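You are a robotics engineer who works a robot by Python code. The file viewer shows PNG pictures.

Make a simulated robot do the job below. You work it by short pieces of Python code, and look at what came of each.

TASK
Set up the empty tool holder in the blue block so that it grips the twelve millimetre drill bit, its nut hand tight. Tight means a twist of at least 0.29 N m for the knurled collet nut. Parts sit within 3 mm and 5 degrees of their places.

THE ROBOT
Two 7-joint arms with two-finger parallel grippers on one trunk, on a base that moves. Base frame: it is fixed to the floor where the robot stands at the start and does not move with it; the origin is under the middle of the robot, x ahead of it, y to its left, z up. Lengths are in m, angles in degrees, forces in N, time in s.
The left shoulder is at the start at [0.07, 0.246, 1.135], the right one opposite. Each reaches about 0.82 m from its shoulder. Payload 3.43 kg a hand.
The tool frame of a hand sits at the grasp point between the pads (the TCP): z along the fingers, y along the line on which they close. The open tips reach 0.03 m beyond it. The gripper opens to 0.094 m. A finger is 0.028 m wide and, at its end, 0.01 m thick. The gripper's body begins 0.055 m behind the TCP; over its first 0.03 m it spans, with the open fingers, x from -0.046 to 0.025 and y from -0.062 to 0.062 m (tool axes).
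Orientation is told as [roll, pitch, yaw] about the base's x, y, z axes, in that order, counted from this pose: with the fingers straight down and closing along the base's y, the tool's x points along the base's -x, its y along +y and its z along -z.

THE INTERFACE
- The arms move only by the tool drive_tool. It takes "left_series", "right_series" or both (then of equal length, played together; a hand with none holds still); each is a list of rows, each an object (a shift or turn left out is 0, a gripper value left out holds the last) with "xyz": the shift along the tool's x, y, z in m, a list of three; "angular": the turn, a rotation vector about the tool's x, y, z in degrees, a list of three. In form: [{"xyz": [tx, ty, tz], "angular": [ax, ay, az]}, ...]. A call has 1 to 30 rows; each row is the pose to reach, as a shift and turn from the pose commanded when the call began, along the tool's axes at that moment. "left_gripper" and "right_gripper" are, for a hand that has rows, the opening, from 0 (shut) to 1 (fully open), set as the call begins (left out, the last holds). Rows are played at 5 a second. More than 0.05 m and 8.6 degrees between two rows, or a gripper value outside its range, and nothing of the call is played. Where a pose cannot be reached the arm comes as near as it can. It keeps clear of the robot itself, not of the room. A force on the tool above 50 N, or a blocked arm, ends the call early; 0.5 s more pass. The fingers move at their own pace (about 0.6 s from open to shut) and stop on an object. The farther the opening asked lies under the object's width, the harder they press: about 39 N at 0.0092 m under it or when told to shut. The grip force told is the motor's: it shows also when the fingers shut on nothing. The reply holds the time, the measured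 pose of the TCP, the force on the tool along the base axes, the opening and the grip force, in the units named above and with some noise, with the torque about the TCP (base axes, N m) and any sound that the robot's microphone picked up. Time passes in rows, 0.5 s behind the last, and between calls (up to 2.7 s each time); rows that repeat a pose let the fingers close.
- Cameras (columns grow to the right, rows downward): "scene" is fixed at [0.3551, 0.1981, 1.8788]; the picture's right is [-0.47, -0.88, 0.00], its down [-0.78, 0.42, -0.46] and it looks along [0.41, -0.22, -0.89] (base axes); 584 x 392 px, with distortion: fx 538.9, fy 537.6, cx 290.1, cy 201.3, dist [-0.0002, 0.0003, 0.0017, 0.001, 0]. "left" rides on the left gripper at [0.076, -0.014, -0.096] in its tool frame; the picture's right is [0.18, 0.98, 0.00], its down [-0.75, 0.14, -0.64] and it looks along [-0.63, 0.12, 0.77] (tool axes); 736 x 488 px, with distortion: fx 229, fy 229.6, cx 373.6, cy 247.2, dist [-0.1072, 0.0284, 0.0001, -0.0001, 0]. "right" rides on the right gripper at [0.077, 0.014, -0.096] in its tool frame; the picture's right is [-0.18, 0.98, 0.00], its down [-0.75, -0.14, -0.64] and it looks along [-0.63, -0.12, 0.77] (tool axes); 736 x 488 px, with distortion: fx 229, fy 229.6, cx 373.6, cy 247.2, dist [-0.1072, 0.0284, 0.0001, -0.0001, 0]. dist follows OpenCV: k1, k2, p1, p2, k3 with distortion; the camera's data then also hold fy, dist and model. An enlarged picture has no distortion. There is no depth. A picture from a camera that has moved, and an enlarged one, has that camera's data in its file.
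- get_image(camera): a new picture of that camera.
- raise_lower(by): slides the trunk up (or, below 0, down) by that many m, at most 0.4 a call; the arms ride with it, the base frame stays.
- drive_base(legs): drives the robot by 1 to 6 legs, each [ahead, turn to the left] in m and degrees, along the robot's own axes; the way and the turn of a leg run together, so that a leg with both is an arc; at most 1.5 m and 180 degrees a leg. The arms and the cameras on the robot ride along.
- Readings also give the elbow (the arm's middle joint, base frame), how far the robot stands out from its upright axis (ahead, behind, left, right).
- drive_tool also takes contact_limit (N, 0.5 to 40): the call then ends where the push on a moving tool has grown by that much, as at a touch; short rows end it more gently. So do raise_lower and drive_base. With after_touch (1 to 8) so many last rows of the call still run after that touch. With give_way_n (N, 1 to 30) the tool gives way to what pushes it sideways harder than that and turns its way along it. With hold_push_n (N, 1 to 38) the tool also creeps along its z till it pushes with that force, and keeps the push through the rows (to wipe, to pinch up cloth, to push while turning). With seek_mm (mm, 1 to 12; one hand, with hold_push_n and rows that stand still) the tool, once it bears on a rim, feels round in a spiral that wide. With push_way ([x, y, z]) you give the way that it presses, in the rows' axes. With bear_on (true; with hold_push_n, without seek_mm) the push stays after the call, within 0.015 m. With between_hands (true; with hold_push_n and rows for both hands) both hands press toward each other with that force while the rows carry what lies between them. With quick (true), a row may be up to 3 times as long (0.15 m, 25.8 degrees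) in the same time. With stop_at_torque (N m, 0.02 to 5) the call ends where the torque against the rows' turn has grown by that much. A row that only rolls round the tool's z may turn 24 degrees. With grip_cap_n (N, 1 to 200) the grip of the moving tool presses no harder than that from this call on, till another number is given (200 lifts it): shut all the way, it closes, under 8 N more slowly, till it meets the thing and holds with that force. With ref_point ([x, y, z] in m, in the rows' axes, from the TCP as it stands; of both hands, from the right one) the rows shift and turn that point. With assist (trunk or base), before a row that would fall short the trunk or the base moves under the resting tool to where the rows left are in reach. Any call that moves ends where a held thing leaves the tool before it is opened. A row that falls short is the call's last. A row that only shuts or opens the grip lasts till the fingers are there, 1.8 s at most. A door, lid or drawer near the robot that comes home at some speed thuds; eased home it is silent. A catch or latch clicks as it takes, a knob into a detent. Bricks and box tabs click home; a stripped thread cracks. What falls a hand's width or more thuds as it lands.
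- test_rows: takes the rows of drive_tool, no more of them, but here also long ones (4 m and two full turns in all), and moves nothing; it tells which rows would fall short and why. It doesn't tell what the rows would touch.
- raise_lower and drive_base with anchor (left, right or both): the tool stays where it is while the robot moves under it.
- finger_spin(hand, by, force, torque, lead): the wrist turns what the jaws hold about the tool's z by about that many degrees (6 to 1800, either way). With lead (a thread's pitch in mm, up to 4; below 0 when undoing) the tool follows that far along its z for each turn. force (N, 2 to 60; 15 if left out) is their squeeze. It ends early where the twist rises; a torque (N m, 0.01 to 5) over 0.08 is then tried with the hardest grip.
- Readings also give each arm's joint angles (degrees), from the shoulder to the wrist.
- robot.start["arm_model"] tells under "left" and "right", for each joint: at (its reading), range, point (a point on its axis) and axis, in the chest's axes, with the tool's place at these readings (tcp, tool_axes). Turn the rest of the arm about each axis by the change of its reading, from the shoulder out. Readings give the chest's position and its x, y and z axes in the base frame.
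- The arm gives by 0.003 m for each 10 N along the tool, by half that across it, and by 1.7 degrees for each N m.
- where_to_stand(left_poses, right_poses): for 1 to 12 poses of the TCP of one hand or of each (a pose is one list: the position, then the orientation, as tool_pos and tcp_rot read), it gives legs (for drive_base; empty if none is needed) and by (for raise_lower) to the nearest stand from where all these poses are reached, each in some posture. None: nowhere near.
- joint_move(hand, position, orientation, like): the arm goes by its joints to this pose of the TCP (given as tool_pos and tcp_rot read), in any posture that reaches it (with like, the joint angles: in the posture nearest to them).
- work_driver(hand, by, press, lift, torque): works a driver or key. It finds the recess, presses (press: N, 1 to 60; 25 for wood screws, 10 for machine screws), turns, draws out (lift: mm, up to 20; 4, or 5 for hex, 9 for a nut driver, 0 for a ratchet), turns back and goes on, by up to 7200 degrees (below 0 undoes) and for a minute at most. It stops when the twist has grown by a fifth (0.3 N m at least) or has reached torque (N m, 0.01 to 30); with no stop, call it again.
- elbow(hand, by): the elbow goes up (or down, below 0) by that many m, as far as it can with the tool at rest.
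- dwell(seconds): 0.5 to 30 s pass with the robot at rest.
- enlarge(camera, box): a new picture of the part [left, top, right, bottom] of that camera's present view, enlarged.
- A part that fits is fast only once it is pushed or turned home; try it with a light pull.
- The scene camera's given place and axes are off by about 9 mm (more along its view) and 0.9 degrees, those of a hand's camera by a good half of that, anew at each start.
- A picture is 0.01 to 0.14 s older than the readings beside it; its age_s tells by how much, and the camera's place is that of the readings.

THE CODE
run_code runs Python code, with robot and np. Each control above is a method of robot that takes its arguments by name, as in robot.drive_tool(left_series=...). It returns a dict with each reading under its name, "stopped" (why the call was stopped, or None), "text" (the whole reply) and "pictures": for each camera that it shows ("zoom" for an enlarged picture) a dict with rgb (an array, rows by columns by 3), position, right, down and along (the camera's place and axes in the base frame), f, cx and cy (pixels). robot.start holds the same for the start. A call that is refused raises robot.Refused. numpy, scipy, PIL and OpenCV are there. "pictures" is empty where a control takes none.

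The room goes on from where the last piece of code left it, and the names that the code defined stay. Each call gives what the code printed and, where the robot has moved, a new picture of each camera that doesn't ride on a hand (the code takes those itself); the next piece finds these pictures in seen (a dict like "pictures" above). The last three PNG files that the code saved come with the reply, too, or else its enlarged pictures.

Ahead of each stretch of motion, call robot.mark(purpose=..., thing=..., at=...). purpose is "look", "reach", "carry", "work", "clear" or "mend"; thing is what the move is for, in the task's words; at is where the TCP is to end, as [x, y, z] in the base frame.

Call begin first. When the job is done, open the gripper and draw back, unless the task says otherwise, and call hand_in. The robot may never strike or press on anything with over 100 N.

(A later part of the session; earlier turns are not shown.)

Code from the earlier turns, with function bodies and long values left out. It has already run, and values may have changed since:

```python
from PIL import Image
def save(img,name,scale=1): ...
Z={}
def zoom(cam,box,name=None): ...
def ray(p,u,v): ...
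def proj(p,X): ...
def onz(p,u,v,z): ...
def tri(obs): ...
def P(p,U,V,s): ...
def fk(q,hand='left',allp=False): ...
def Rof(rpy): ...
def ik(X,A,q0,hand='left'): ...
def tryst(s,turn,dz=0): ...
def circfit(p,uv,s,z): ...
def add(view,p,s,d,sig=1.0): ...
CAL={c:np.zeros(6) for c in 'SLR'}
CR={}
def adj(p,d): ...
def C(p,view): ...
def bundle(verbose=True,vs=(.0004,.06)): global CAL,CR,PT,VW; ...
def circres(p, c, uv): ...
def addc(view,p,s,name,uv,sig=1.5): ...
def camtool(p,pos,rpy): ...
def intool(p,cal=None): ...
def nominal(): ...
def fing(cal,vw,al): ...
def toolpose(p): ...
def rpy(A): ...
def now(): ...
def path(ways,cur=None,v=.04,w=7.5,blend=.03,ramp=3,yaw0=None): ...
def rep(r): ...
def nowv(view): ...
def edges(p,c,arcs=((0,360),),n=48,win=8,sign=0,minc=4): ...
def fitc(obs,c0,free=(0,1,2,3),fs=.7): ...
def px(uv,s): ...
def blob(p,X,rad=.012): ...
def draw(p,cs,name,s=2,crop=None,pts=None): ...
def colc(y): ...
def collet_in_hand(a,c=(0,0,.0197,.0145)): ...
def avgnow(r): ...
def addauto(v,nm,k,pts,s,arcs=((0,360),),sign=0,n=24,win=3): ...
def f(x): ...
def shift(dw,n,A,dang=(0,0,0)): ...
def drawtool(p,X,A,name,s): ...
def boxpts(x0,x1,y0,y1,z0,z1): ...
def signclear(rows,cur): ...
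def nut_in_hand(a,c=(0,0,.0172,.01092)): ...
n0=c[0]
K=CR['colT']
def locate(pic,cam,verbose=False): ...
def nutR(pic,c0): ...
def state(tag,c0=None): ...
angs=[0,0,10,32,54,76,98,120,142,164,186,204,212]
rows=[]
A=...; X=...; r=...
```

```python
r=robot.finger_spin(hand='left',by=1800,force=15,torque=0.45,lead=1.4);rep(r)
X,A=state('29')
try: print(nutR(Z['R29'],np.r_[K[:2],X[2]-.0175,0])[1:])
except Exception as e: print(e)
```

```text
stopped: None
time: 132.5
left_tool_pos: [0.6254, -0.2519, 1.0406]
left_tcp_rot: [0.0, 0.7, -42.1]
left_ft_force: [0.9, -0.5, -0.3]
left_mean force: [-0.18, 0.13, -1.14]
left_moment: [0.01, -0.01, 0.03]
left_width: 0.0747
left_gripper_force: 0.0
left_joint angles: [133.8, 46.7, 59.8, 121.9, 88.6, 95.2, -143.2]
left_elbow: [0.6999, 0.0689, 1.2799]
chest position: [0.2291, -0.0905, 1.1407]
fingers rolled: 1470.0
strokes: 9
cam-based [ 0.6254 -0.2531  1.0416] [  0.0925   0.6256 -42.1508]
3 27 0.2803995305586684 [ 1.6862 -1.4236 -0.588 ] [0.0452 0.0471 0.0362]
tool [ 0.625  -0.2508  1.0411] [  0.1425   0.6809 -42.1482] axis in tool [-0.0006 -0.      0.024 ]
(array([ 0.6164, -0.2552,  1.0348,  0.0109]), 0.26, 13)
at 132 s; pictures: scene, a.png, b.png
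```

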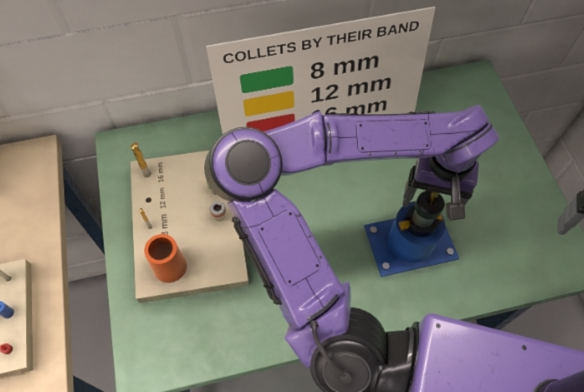

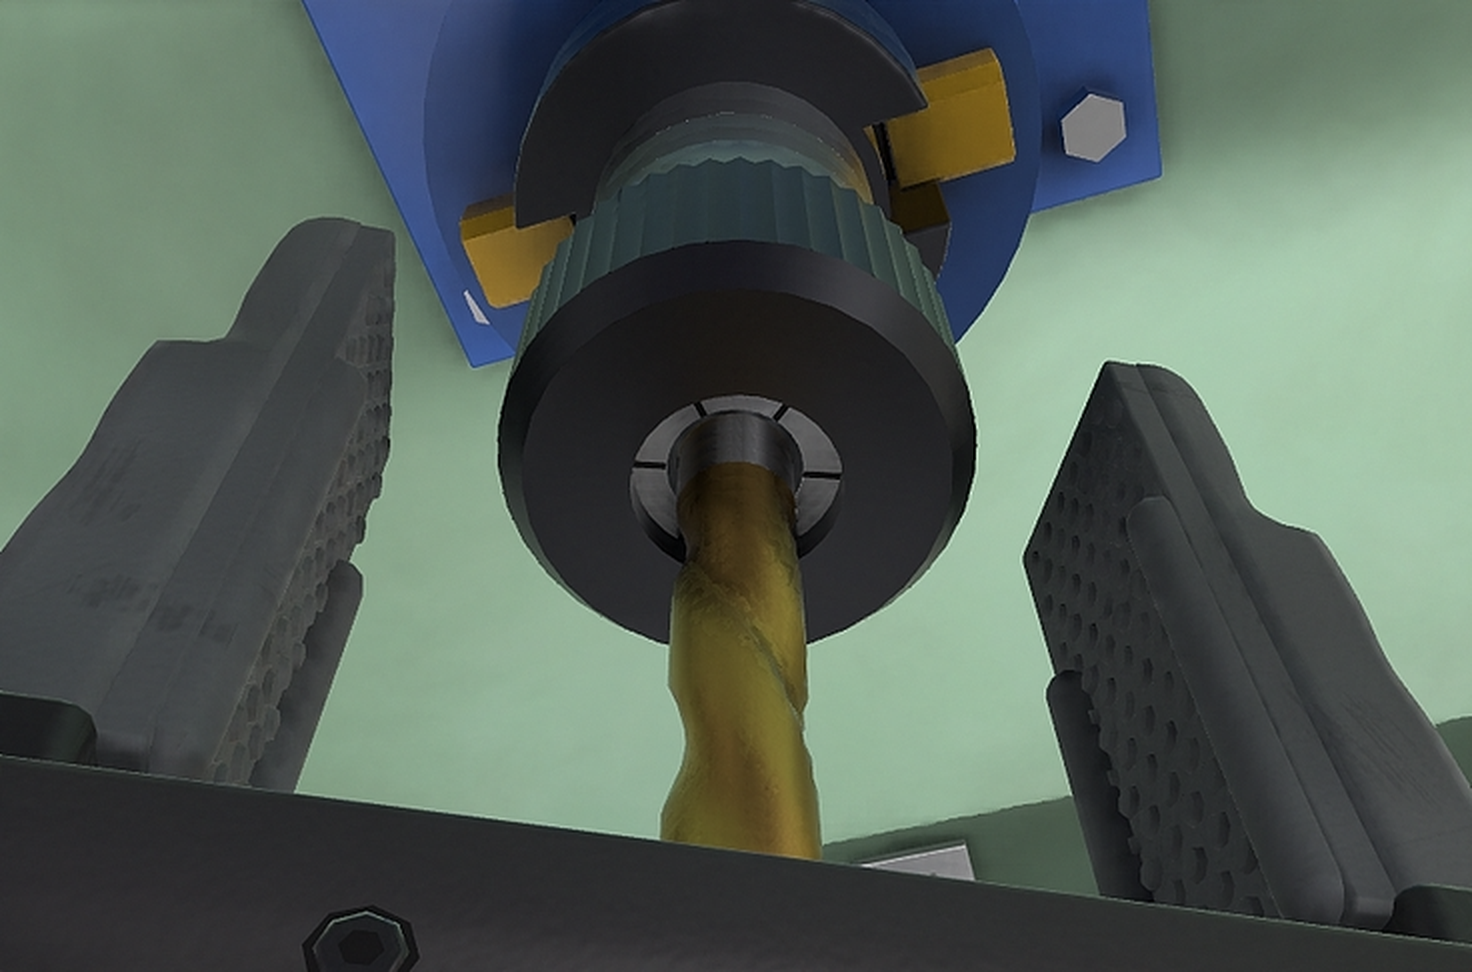

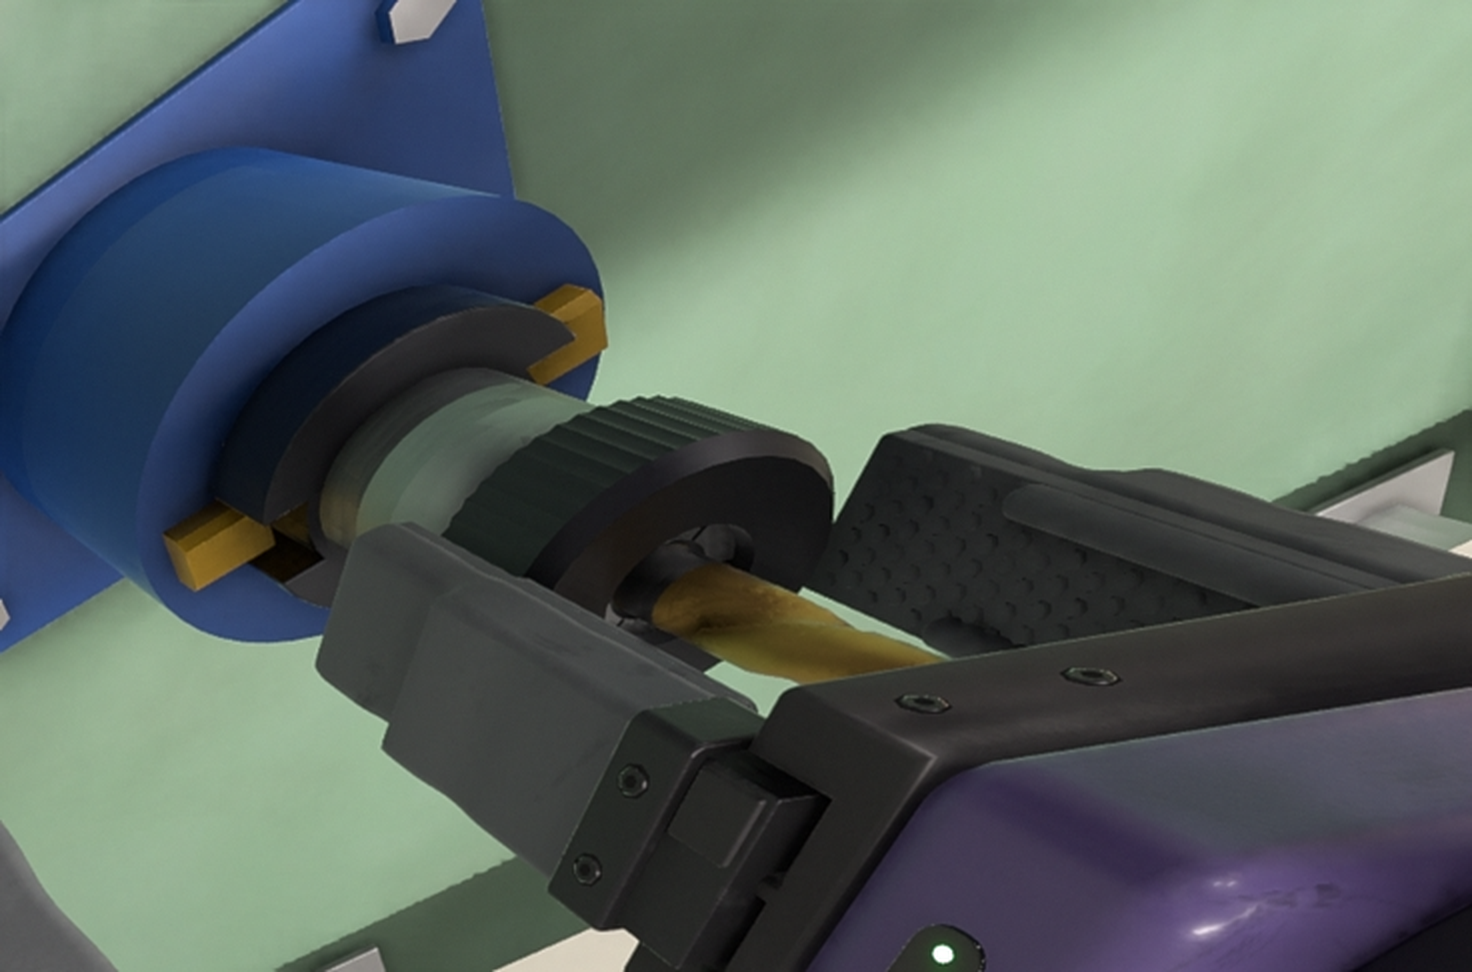

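```python
print(r['text']);print({k:v for k,v in r.items() if not k.startswith(('left_','right_','text','pictures'))})
def nutL(tag,z0):
    d=locate(Z['L'+tag],'L');p=adj(Z['Ln'+tag],CAL['L']+d);v=p['position']-CR['hM'][:3];az=np.degrees(np.arctan2(v[1],v[0]))
    c=np.r_[CR['hM'][:2],z0,CR['nutH'][3]]
    for win in (5,3): c,e_,n=fitc([(p,edges(p,c,((az-110,az+110),),win=win,minc=1))],c,(2,))
    return p,c,e_,n
for tag,z0 in (('26',1.033),('27',1.032),('28',1.032),('29',1.026)): print(tag,nutL(tag,z0)[1:])
p,c,*_=nutL('29',1.026);draw(p,[c,[*c[:2],c[2]-.004,c[3]],[*CR['colT'][:3],.0072]],'a.png',5,(1450,850,2250,1550))
```

```text
time: 132.5
left_tool_pos: [0.6254, -0.2519, 1.0406]
left_tcp_rot: [0.0, 0.7, -42.1]
left_ft_force: [0.9, -0.5, -0.3]
left_mean force: [-0.18, 0.13, -1.14]
left_moment: [0.01, -0.01, 0.03]
left_width: 0.0747
left_gripper_force: 0.0
left_joint angles: [133.8, 46.7, 59.8, 121.9, 88.6, 95.2, -143.2]
left_elbow: [0.6999, 0.0689, 1.2799]
right_tool_pos: [0.4263, -0.3894, 1.1559]
right_tcp_rot: [0.0, 0.1, -43.0]
right_ft_force: [-0.2, -0.2, -0.9]
right_mean force: [-0.09, 0.33, -0.24]
right_moment: [-0.02, -0.03, -0.04]
right_width: 0.0942
right_gripper_force: 0.0
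right_joint angles: [169.3, 23.8, 46.6, 116.5, 1.4, -89.5, 79.7]
right_elbow: [0.0988, -0.4354, 1.4063]
trunk travel left (down, up): [-0.721, 0.119]
robot x, y, heading: [0.2301, -0.0883, -42.9]
stands out: [0.461, 0.272, 0.514, 0.417]
chest position: [0.2291, -0.0905, 1.1407]
chest axes: [[0.7312, -0.6821, -0.0001], [0.6821, 0.7312, 0.0], [0.0001, -0.0001, 1.0]]
fingers rolled: 1470.0
strokes: 9
{'stopped': None, 'time': 132.5, 'trunk travel left (down, up)': [-0.721, 0.119], 'robot x, y, heading': [0.2301, -0.0883, -42.9], 'stands out': [0.461, 0.272, 0.514, 0.417], 'chest position': [0.2291, -0.0905, 1.1407], 'chest axes': [[0.7312, -0.6821, -0.0001], [0.6821, 0.7312, 0.0], [0.0001, -0.0001, 1.0]], 'fingers rolled': 1470.0, 'strokes': 9}
26 (array([ 0.6253, -0.251 ,  1.0328,  0.0109]), 0.66, 24)
27 (array([ 0.6253, -0.251 ,  1.032 ,  0.0109]), 0.75, 27)
28 (array([ 0.6253, -0.251 ,  1.0315,  0.0109]), 0.38, 28)
29 (array([ 0.6253, -0.251 ,  1.0257,  0.0109]), 0.5, 26)
at 132 s; pictures: a.png
```

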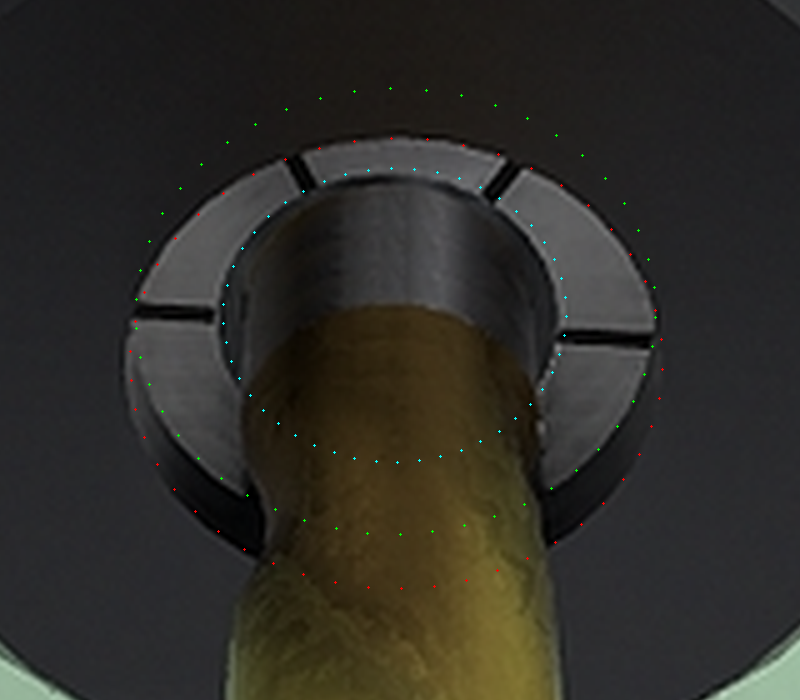

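```python
angs=[10,32,54,76,98,120,142,164,186,202,210]
rows=[{'xyz':[0,0,-.0018*min(1,a/60)],'angular':[0,0,-a]} for a in angs]
r=robot.drive_tool(left_series=rows,left_gripper=.63);print(r['stopped'],r['left_tool_pos'],r['left_tcp_rot'])
X,A=state('30')
if r['stopped'] is None and 1.0412<X[2]<1.046:
    r=robot.finger_spin(hand='left',by=630,force=15,torque=0.45,lead=1.0);rep(r)
    X,A=state('31');print(nutL('31',1.0253)[1:])
```

```text
None [0.6237, -0.2502, 1.0434] [-0.4, -0.5, 167.8]
3 28 0.22258812755499474 [-0.0083  0.0308  0.3041] [0.0007 0.009  0.0334]
tool [ 0.6257 -0.251   1.0436] [ -0.2421  -0.512  167.8133] axis in tool [-0.0002  0.0003  0.024 ]
stopped: the twist at the wrist rose to the torque asked for
time: 152.3
left_tool_pos: [0.6259, -0.2522, 1.0431]
left_tcp_rot: [0.0, -0.6, 104.4]
left_ft_force: [-0.2, -0.6, -0.2]
left_mean force: [0.1, 0.56, -0.12]
left_moment: [-0.01, -0.02, 0.0]
left_width: 0.0748
left_gripper_force: 0.1
left_joint angles: [133.9, 46.6, 60.1, 121.7, 88.4, 95.7, 3.3]
left_elbow: [0.703, 0.067, 1.2824]
chest position: [0.2291, -0.0904, 1.1407]
fingers rolled: 120.0
strokes: 4
stopped: the twist at the wrist rose to the torque asked for
cam-based [ 0.6277 -0.2515  1.0432] [  0.0107  -0.6136 104.4351]
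3 28 0.2237177540262311 [ 2.2299 -0.0877  0.1553] [-0.0064  0.0177 -0.0205]
tool [ 0.6257 -0.2524  1.0431] [  0.012   -0.6198 104.4621] axis in tool [-0.0012  0.      0.024 ]
(array([ 0.6253, -0.251 ,  1.0245,  0.0109]), 0.29, 28)
at 152 s; pictures: scene, a.png, b.png
```

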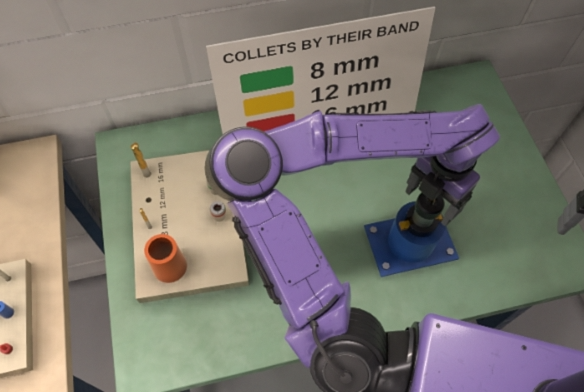

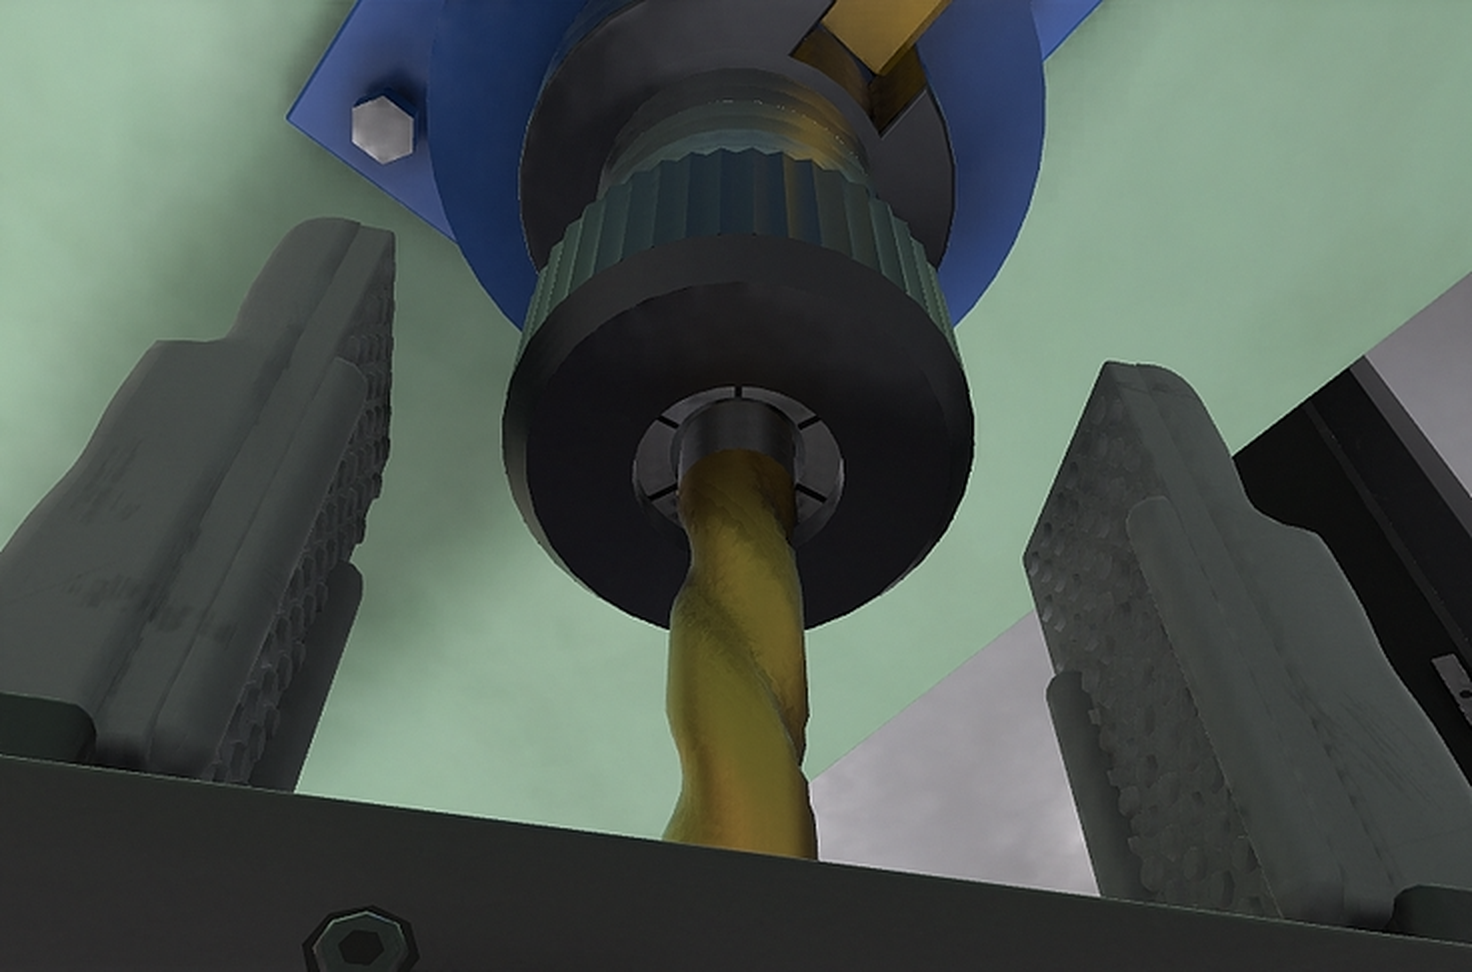

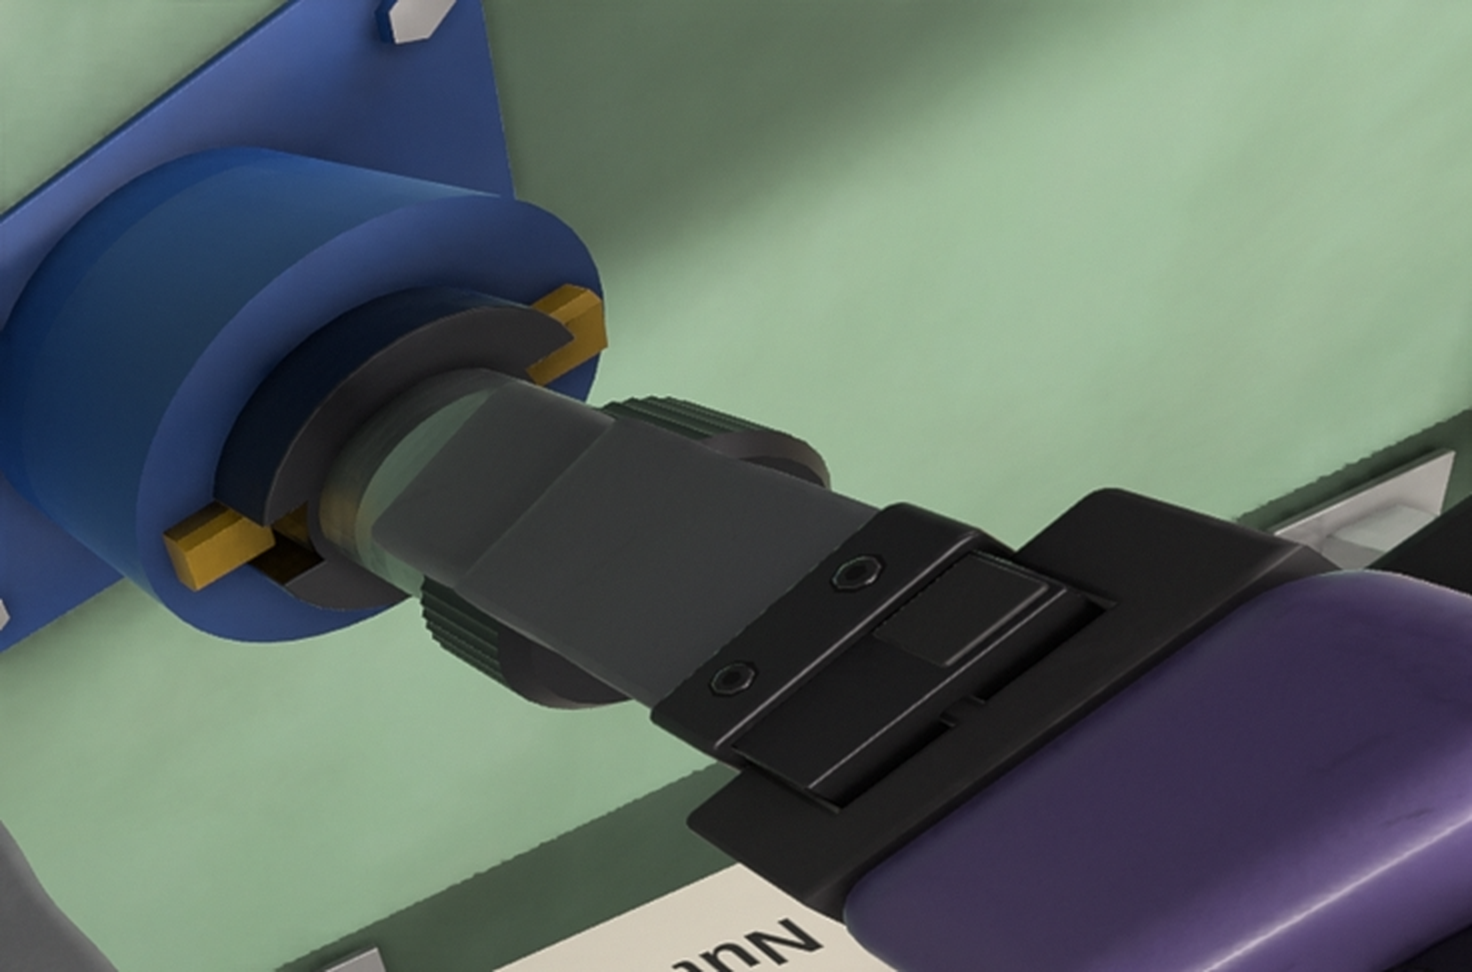

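```python
robot.mark(purpose='work',thing='twelve millimetre drill bit (light pull check)',at=[K[0],K[1],1.074])
rows=path([[K[0],K[1]-.0004,1.074,104.4]],cur=(X,A),v=.012,ramp=2)
r=robot.drive_tool(left_series=rows);print(r['stopped'],r['left_tool_pos'],r['left_ft_force'])
X,A=state('32');off=A.T@(np.r_[CR['hM'][:2],X[2]]-X);print(off)
if r['stopped'] is None and abs(off[1])<.002:
    r=robot.drive_tool(left_series=[{'xyz':[0,float(off[1])*.7,0]}],left_gripper=0.0,grip_cap_n=20);print(r['stopped'],r['left_width'],r['left_ft_force'],r['left_moment'])
    r=robot.drive_tool(left_series=[{'xyz':[0,0,-z]} for z in (.0006,.0012,.0018,.0018,.0018)]);rep(r)
    X,A=state('33')
```

```text
None [0.625, -0.2529, 1.0734] [0.6, 0.1, -0.9]
3 28 0.21460010181704653 [0.3794 0.0965 0.5171] [-0.0241  0.0347 -0.0105]
tool [ 0.6251 -0.2511  1.0742] [  0.0244   0.0781 104.6334] axis in tool [-0.0001 -0.0001  0.024 ]
[-0.0001 -0.0001 -0.    ]
None 0.0113 [-0.3, -1.2, 0.7] [0.0, -0.04, 0.0]
stopped: None
time: 157.7
left_tool_pos: [0.6257, -0.2512, 1.0743]
left_tcp_rot: [0.1, -0.1, 104.7]
left_ft_force: [0.0, 0.6, -0.7]
left_mean force: [-0.68, 0.25, -0.58]
left_moment: [-0.03, 0.01, 0.02]
left_width: 0.0113
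left_gripper_force: 18.7
left_joint angles: [137.3, 46.9, 61.7, 120.3, 90.2, 99.7, 0.4]
left_elbow: [0.6945, 0.0772, 1.2899]
left joints allow a turn about the tool's z of: [170.0, -170.0]
chest position: [0.229, -0.0904, 1.1407]
cam-based [ 0.6256 -0.2489  1.0756] [  0.0016  -0.0819 104.5238]
3 27 0.3500942856064171 [ 1.0952 -1.6171 -0.8081] [ 0.073   0.0699 -0.0201]
tool [ 0.6252 -0.2511  1.0751] [  0.0281  -0.0026 104.5841] axis in tool [-0.0001 -0.0001  0.024 ]
at 158 s; pictures: scene, a.png, b.png
```

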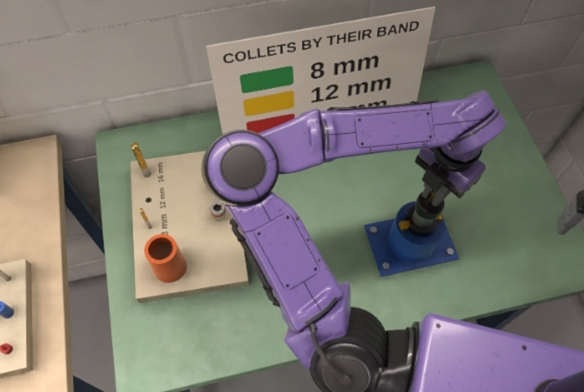

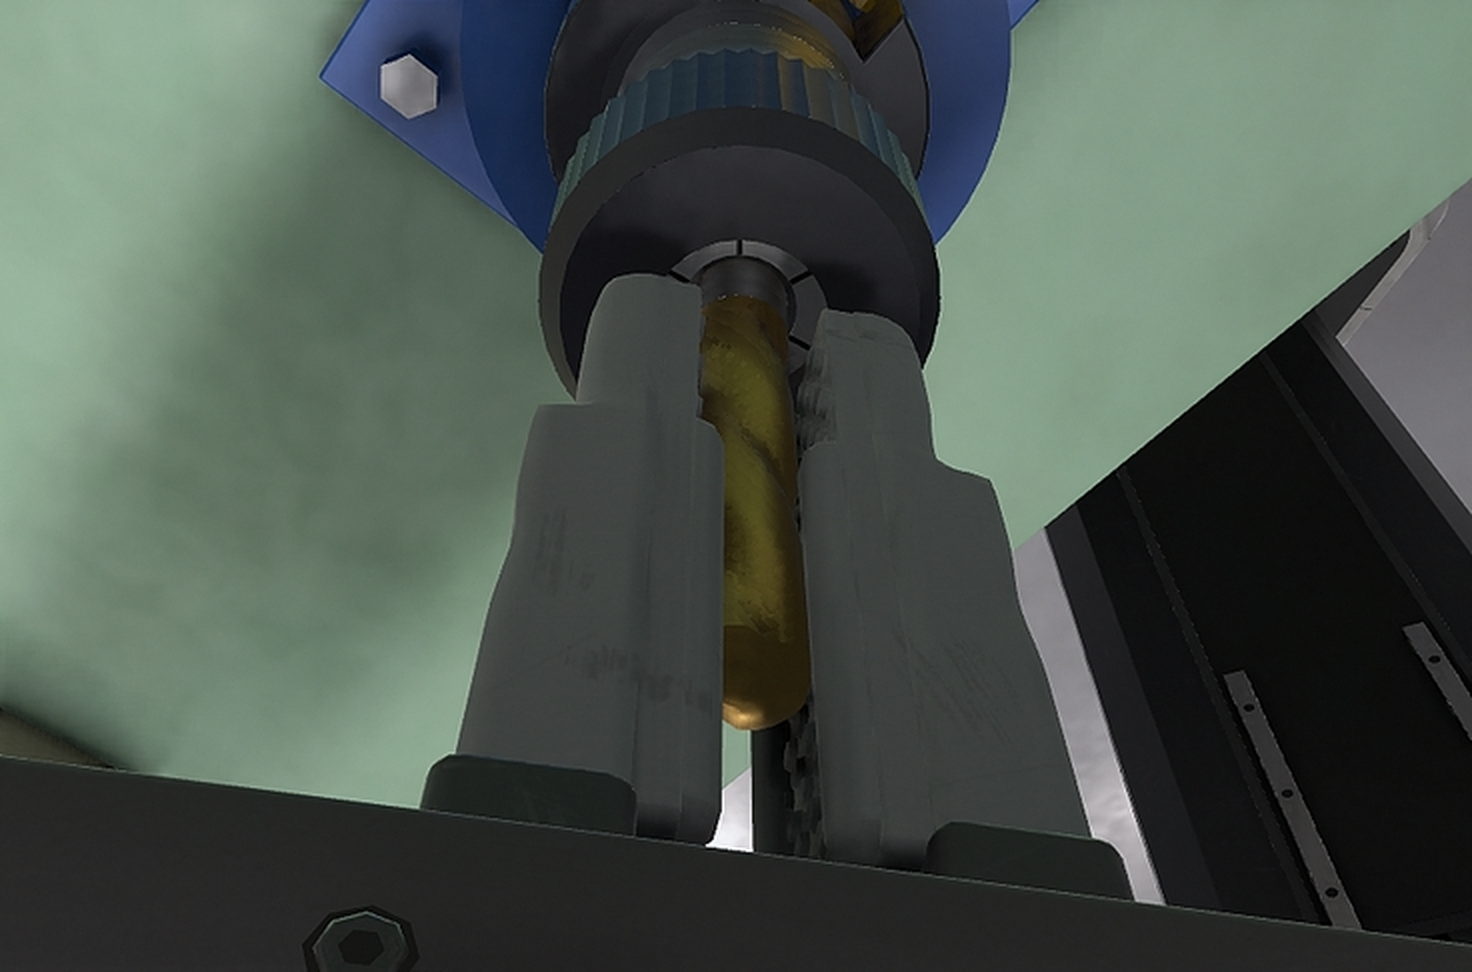

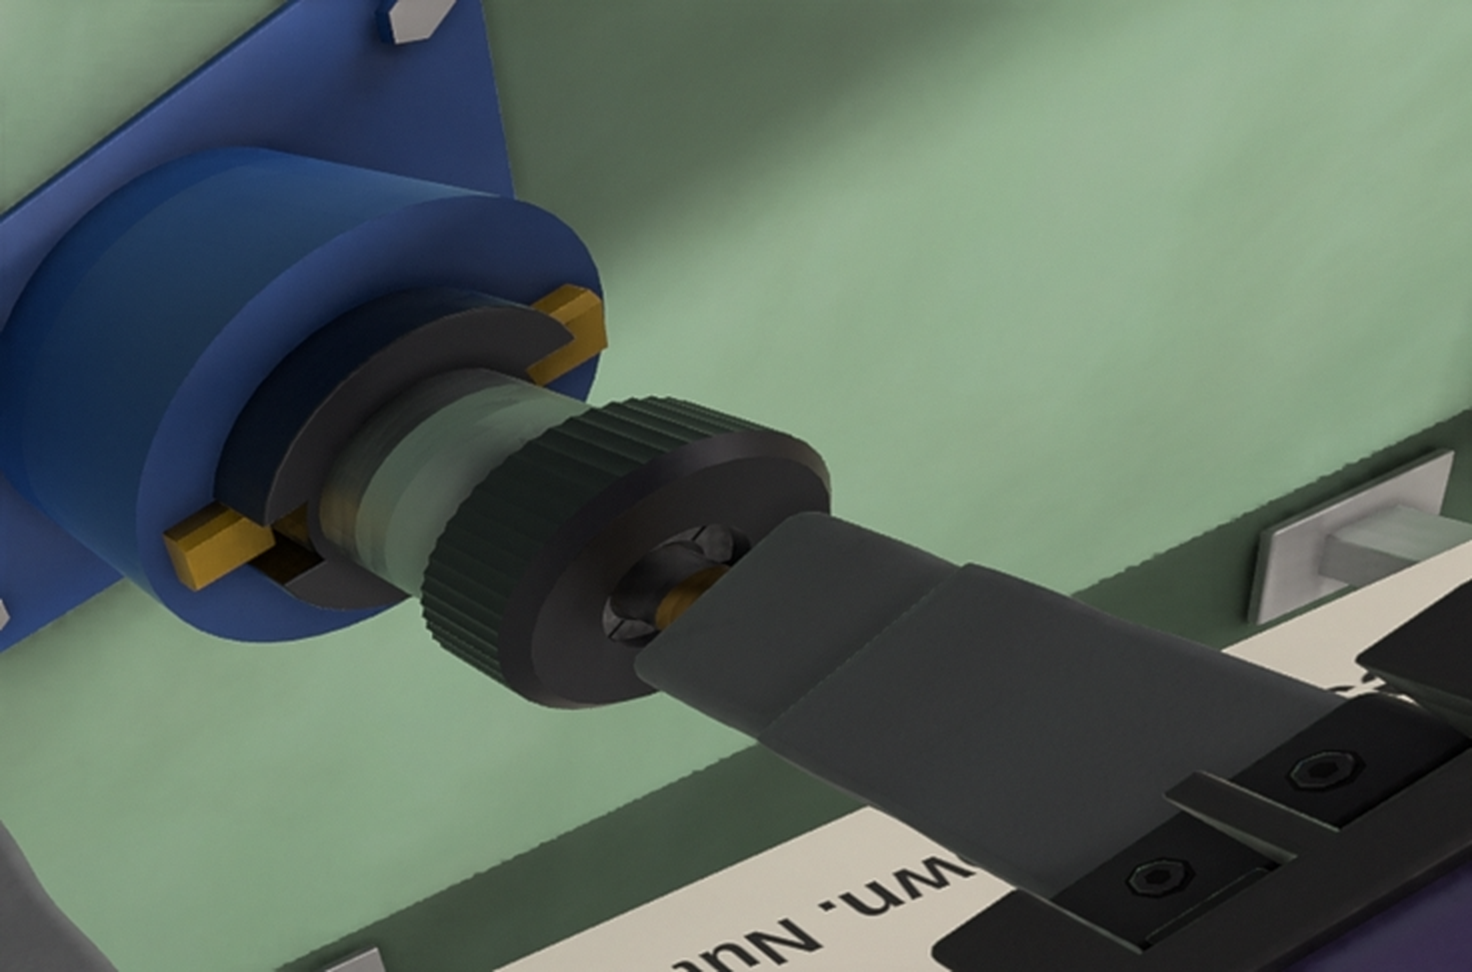

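```python
ims=[]
for t in ('21','29','32','33'):
    pic=Z['R'+t];p=adj(pic,CAL['R']+locate(pic,'R'));c=np.array([*CR['hM'][:2],1.029,.006])
    q=dict(p);im=p['rgb'].astype(float);ch=(im[...,0]-im[...,2])/(im.sum(2)+20)*400;q['rgb']=np.dstack([ch]*3)
    for win in (6,4): c,e_,n=fitc([(p,edges(q,c,((160,240),),n=90,win=win,minc=1))],c,(2,))
    print(t,c,e_,n)
    ims.append(np.array(Image.fromarray(np.clip(im[240:350,270:400]*1.8,0,255).astype(np.uint8)).resize((715,605),Image.LANCZOS)))
save(np.vstack([np.hstack(ims[:2]),np.hstack(ims[2:])]),'a.png')
save(np.hstack([Z['Ln32']['rgb'][90:400,300:440],Z['Ln33']['rgb'][90:400,300:440]]),'b.png',4)
```

```text
21 [ 0.6253 -0.251   1.0297  0.006 ] 0.25 20
29 [ 0.6253 -0.251   1.0292  0.006 ] 0.89 20
32 [ 0.6253 -0.251   1.0292  0.006 ] 2.3 11
33 [ 0.6253 -0.251   1.0307  0.006 ] 0.69 20
at 158 s; pictures: a.png, b.png
```

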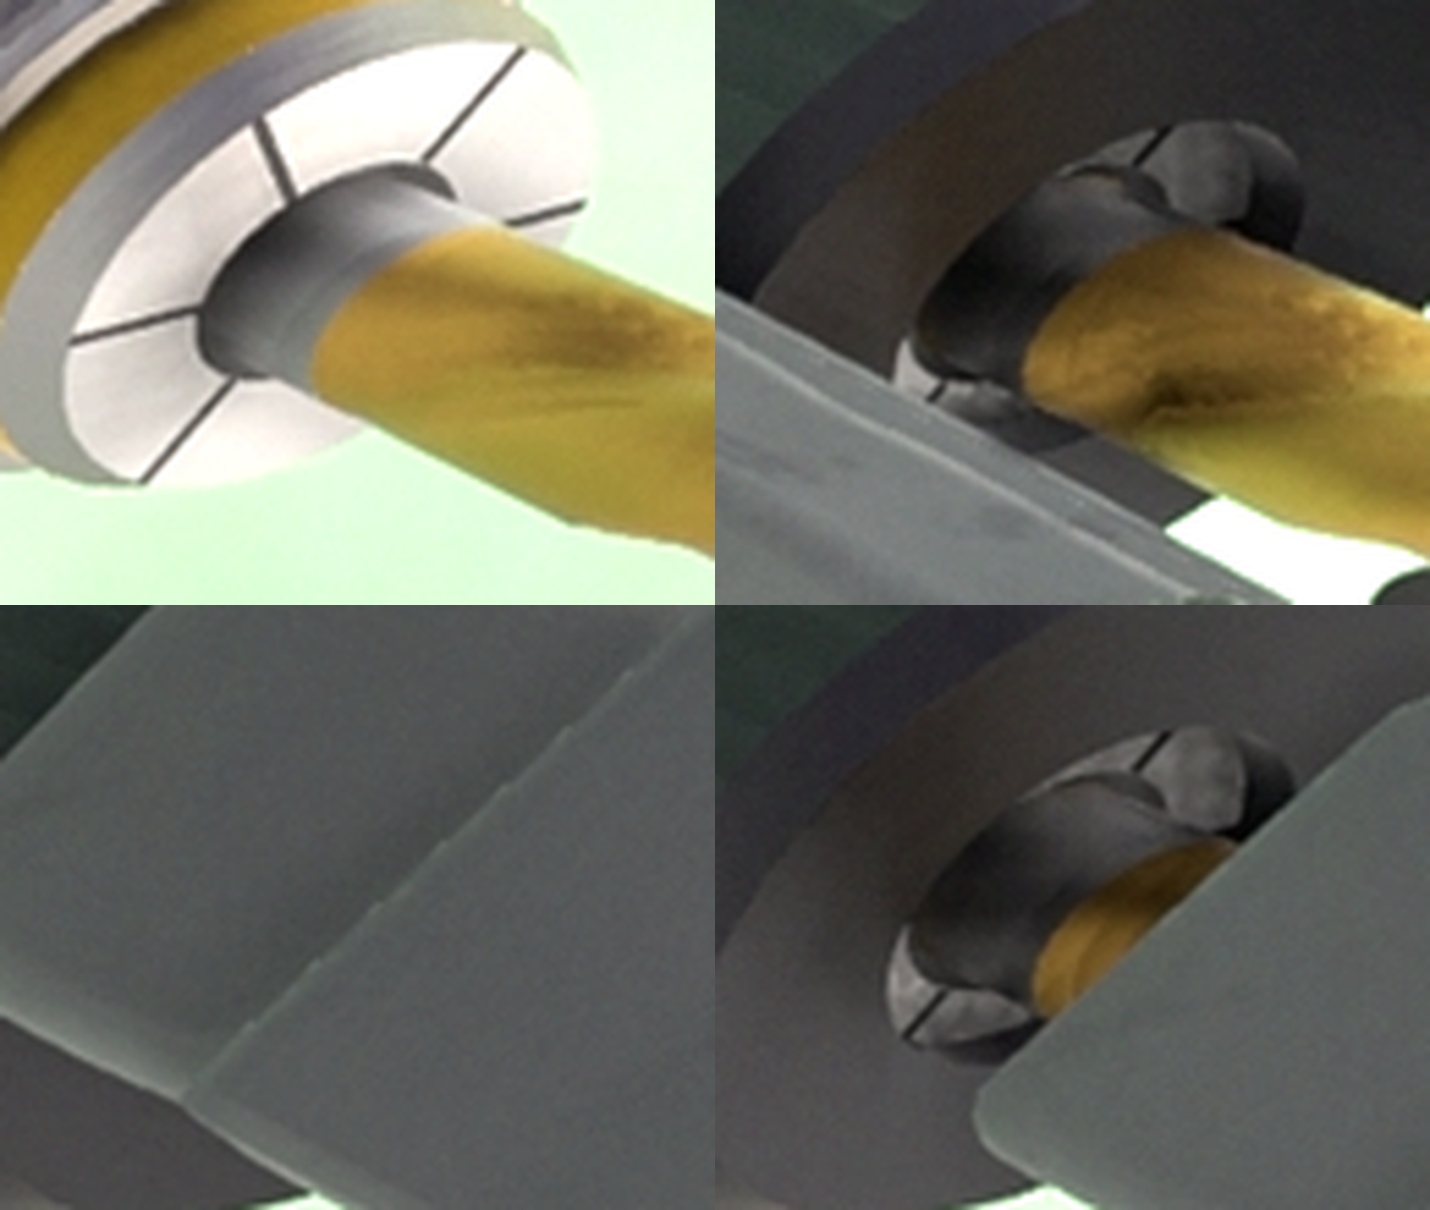

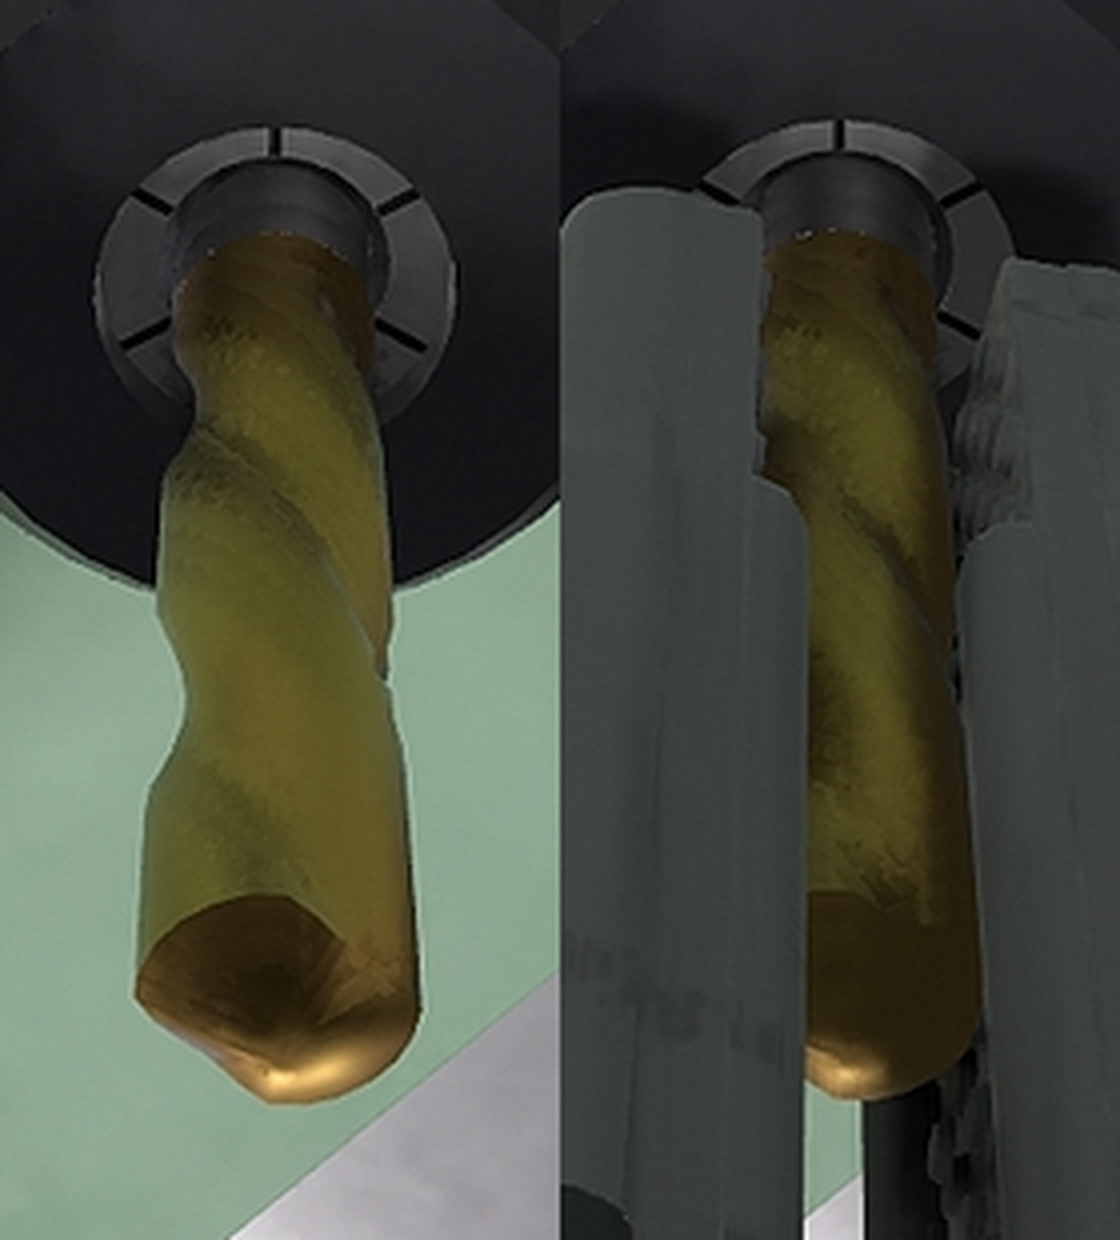

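```python
robot.mark(purpose='mend',thing='twelve millimetre drill bit',at=[K[0],K[1],1.074])
r=robot.drive_tool(left_series=[{'xyz':[0,0,z]} for z in (.001,.002,.003,.004,.005,.006,.007,.008)],contact_limit=10);rep(r)
X,A=state('34')
```

```text
stopped: stopped in row 7 (left hand): the force on the tool changed by as much as was asked; the commanded pose now lies on the row's line, as far along as the tool got
time: 159.6
left_tool_pos: [0.6259, -0.251, 1.0741]
left_tcp_rot: [0.1, -0.2, 104.7]
left_ft_force: [-1.0, 1.4, -0.5]
left_moment: [0.07, 0.08, -0.01]
left_width: 0.0113
left_gripper_force: 18.2
left_joint angles: [137.1, 46.8, 61.6, 120.1, 90.3, 99.7, 0.4]
left_elbow: [0.6967, 0.0758, 1.2924]
left joints allow a turn about the tool's z of: [170.0, -170.0]
chest position: [0.2289, -0.0901, 1.1405]
stopped in row 7 (left hand): the force on the tool changed by as much as was asked; the commanded pose now lies on the row's line, as far along as the tool got
cam-based [ 0.6265 -0.2516  1.0751] [  0.1224   0.0039 104.6704]
3 28 0.2463070083054273 [0.7856 0.1326 0.9781] [-0.0735  0.0138  0.0095]
tool [ 0.6254 -0.2511  1.0746] [  0.1524  -0.0653 104.6718] axis in tool [-0.0001  0.0001  0.024 ]
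at 160 s; pictures: scene, a.png, b.png
```

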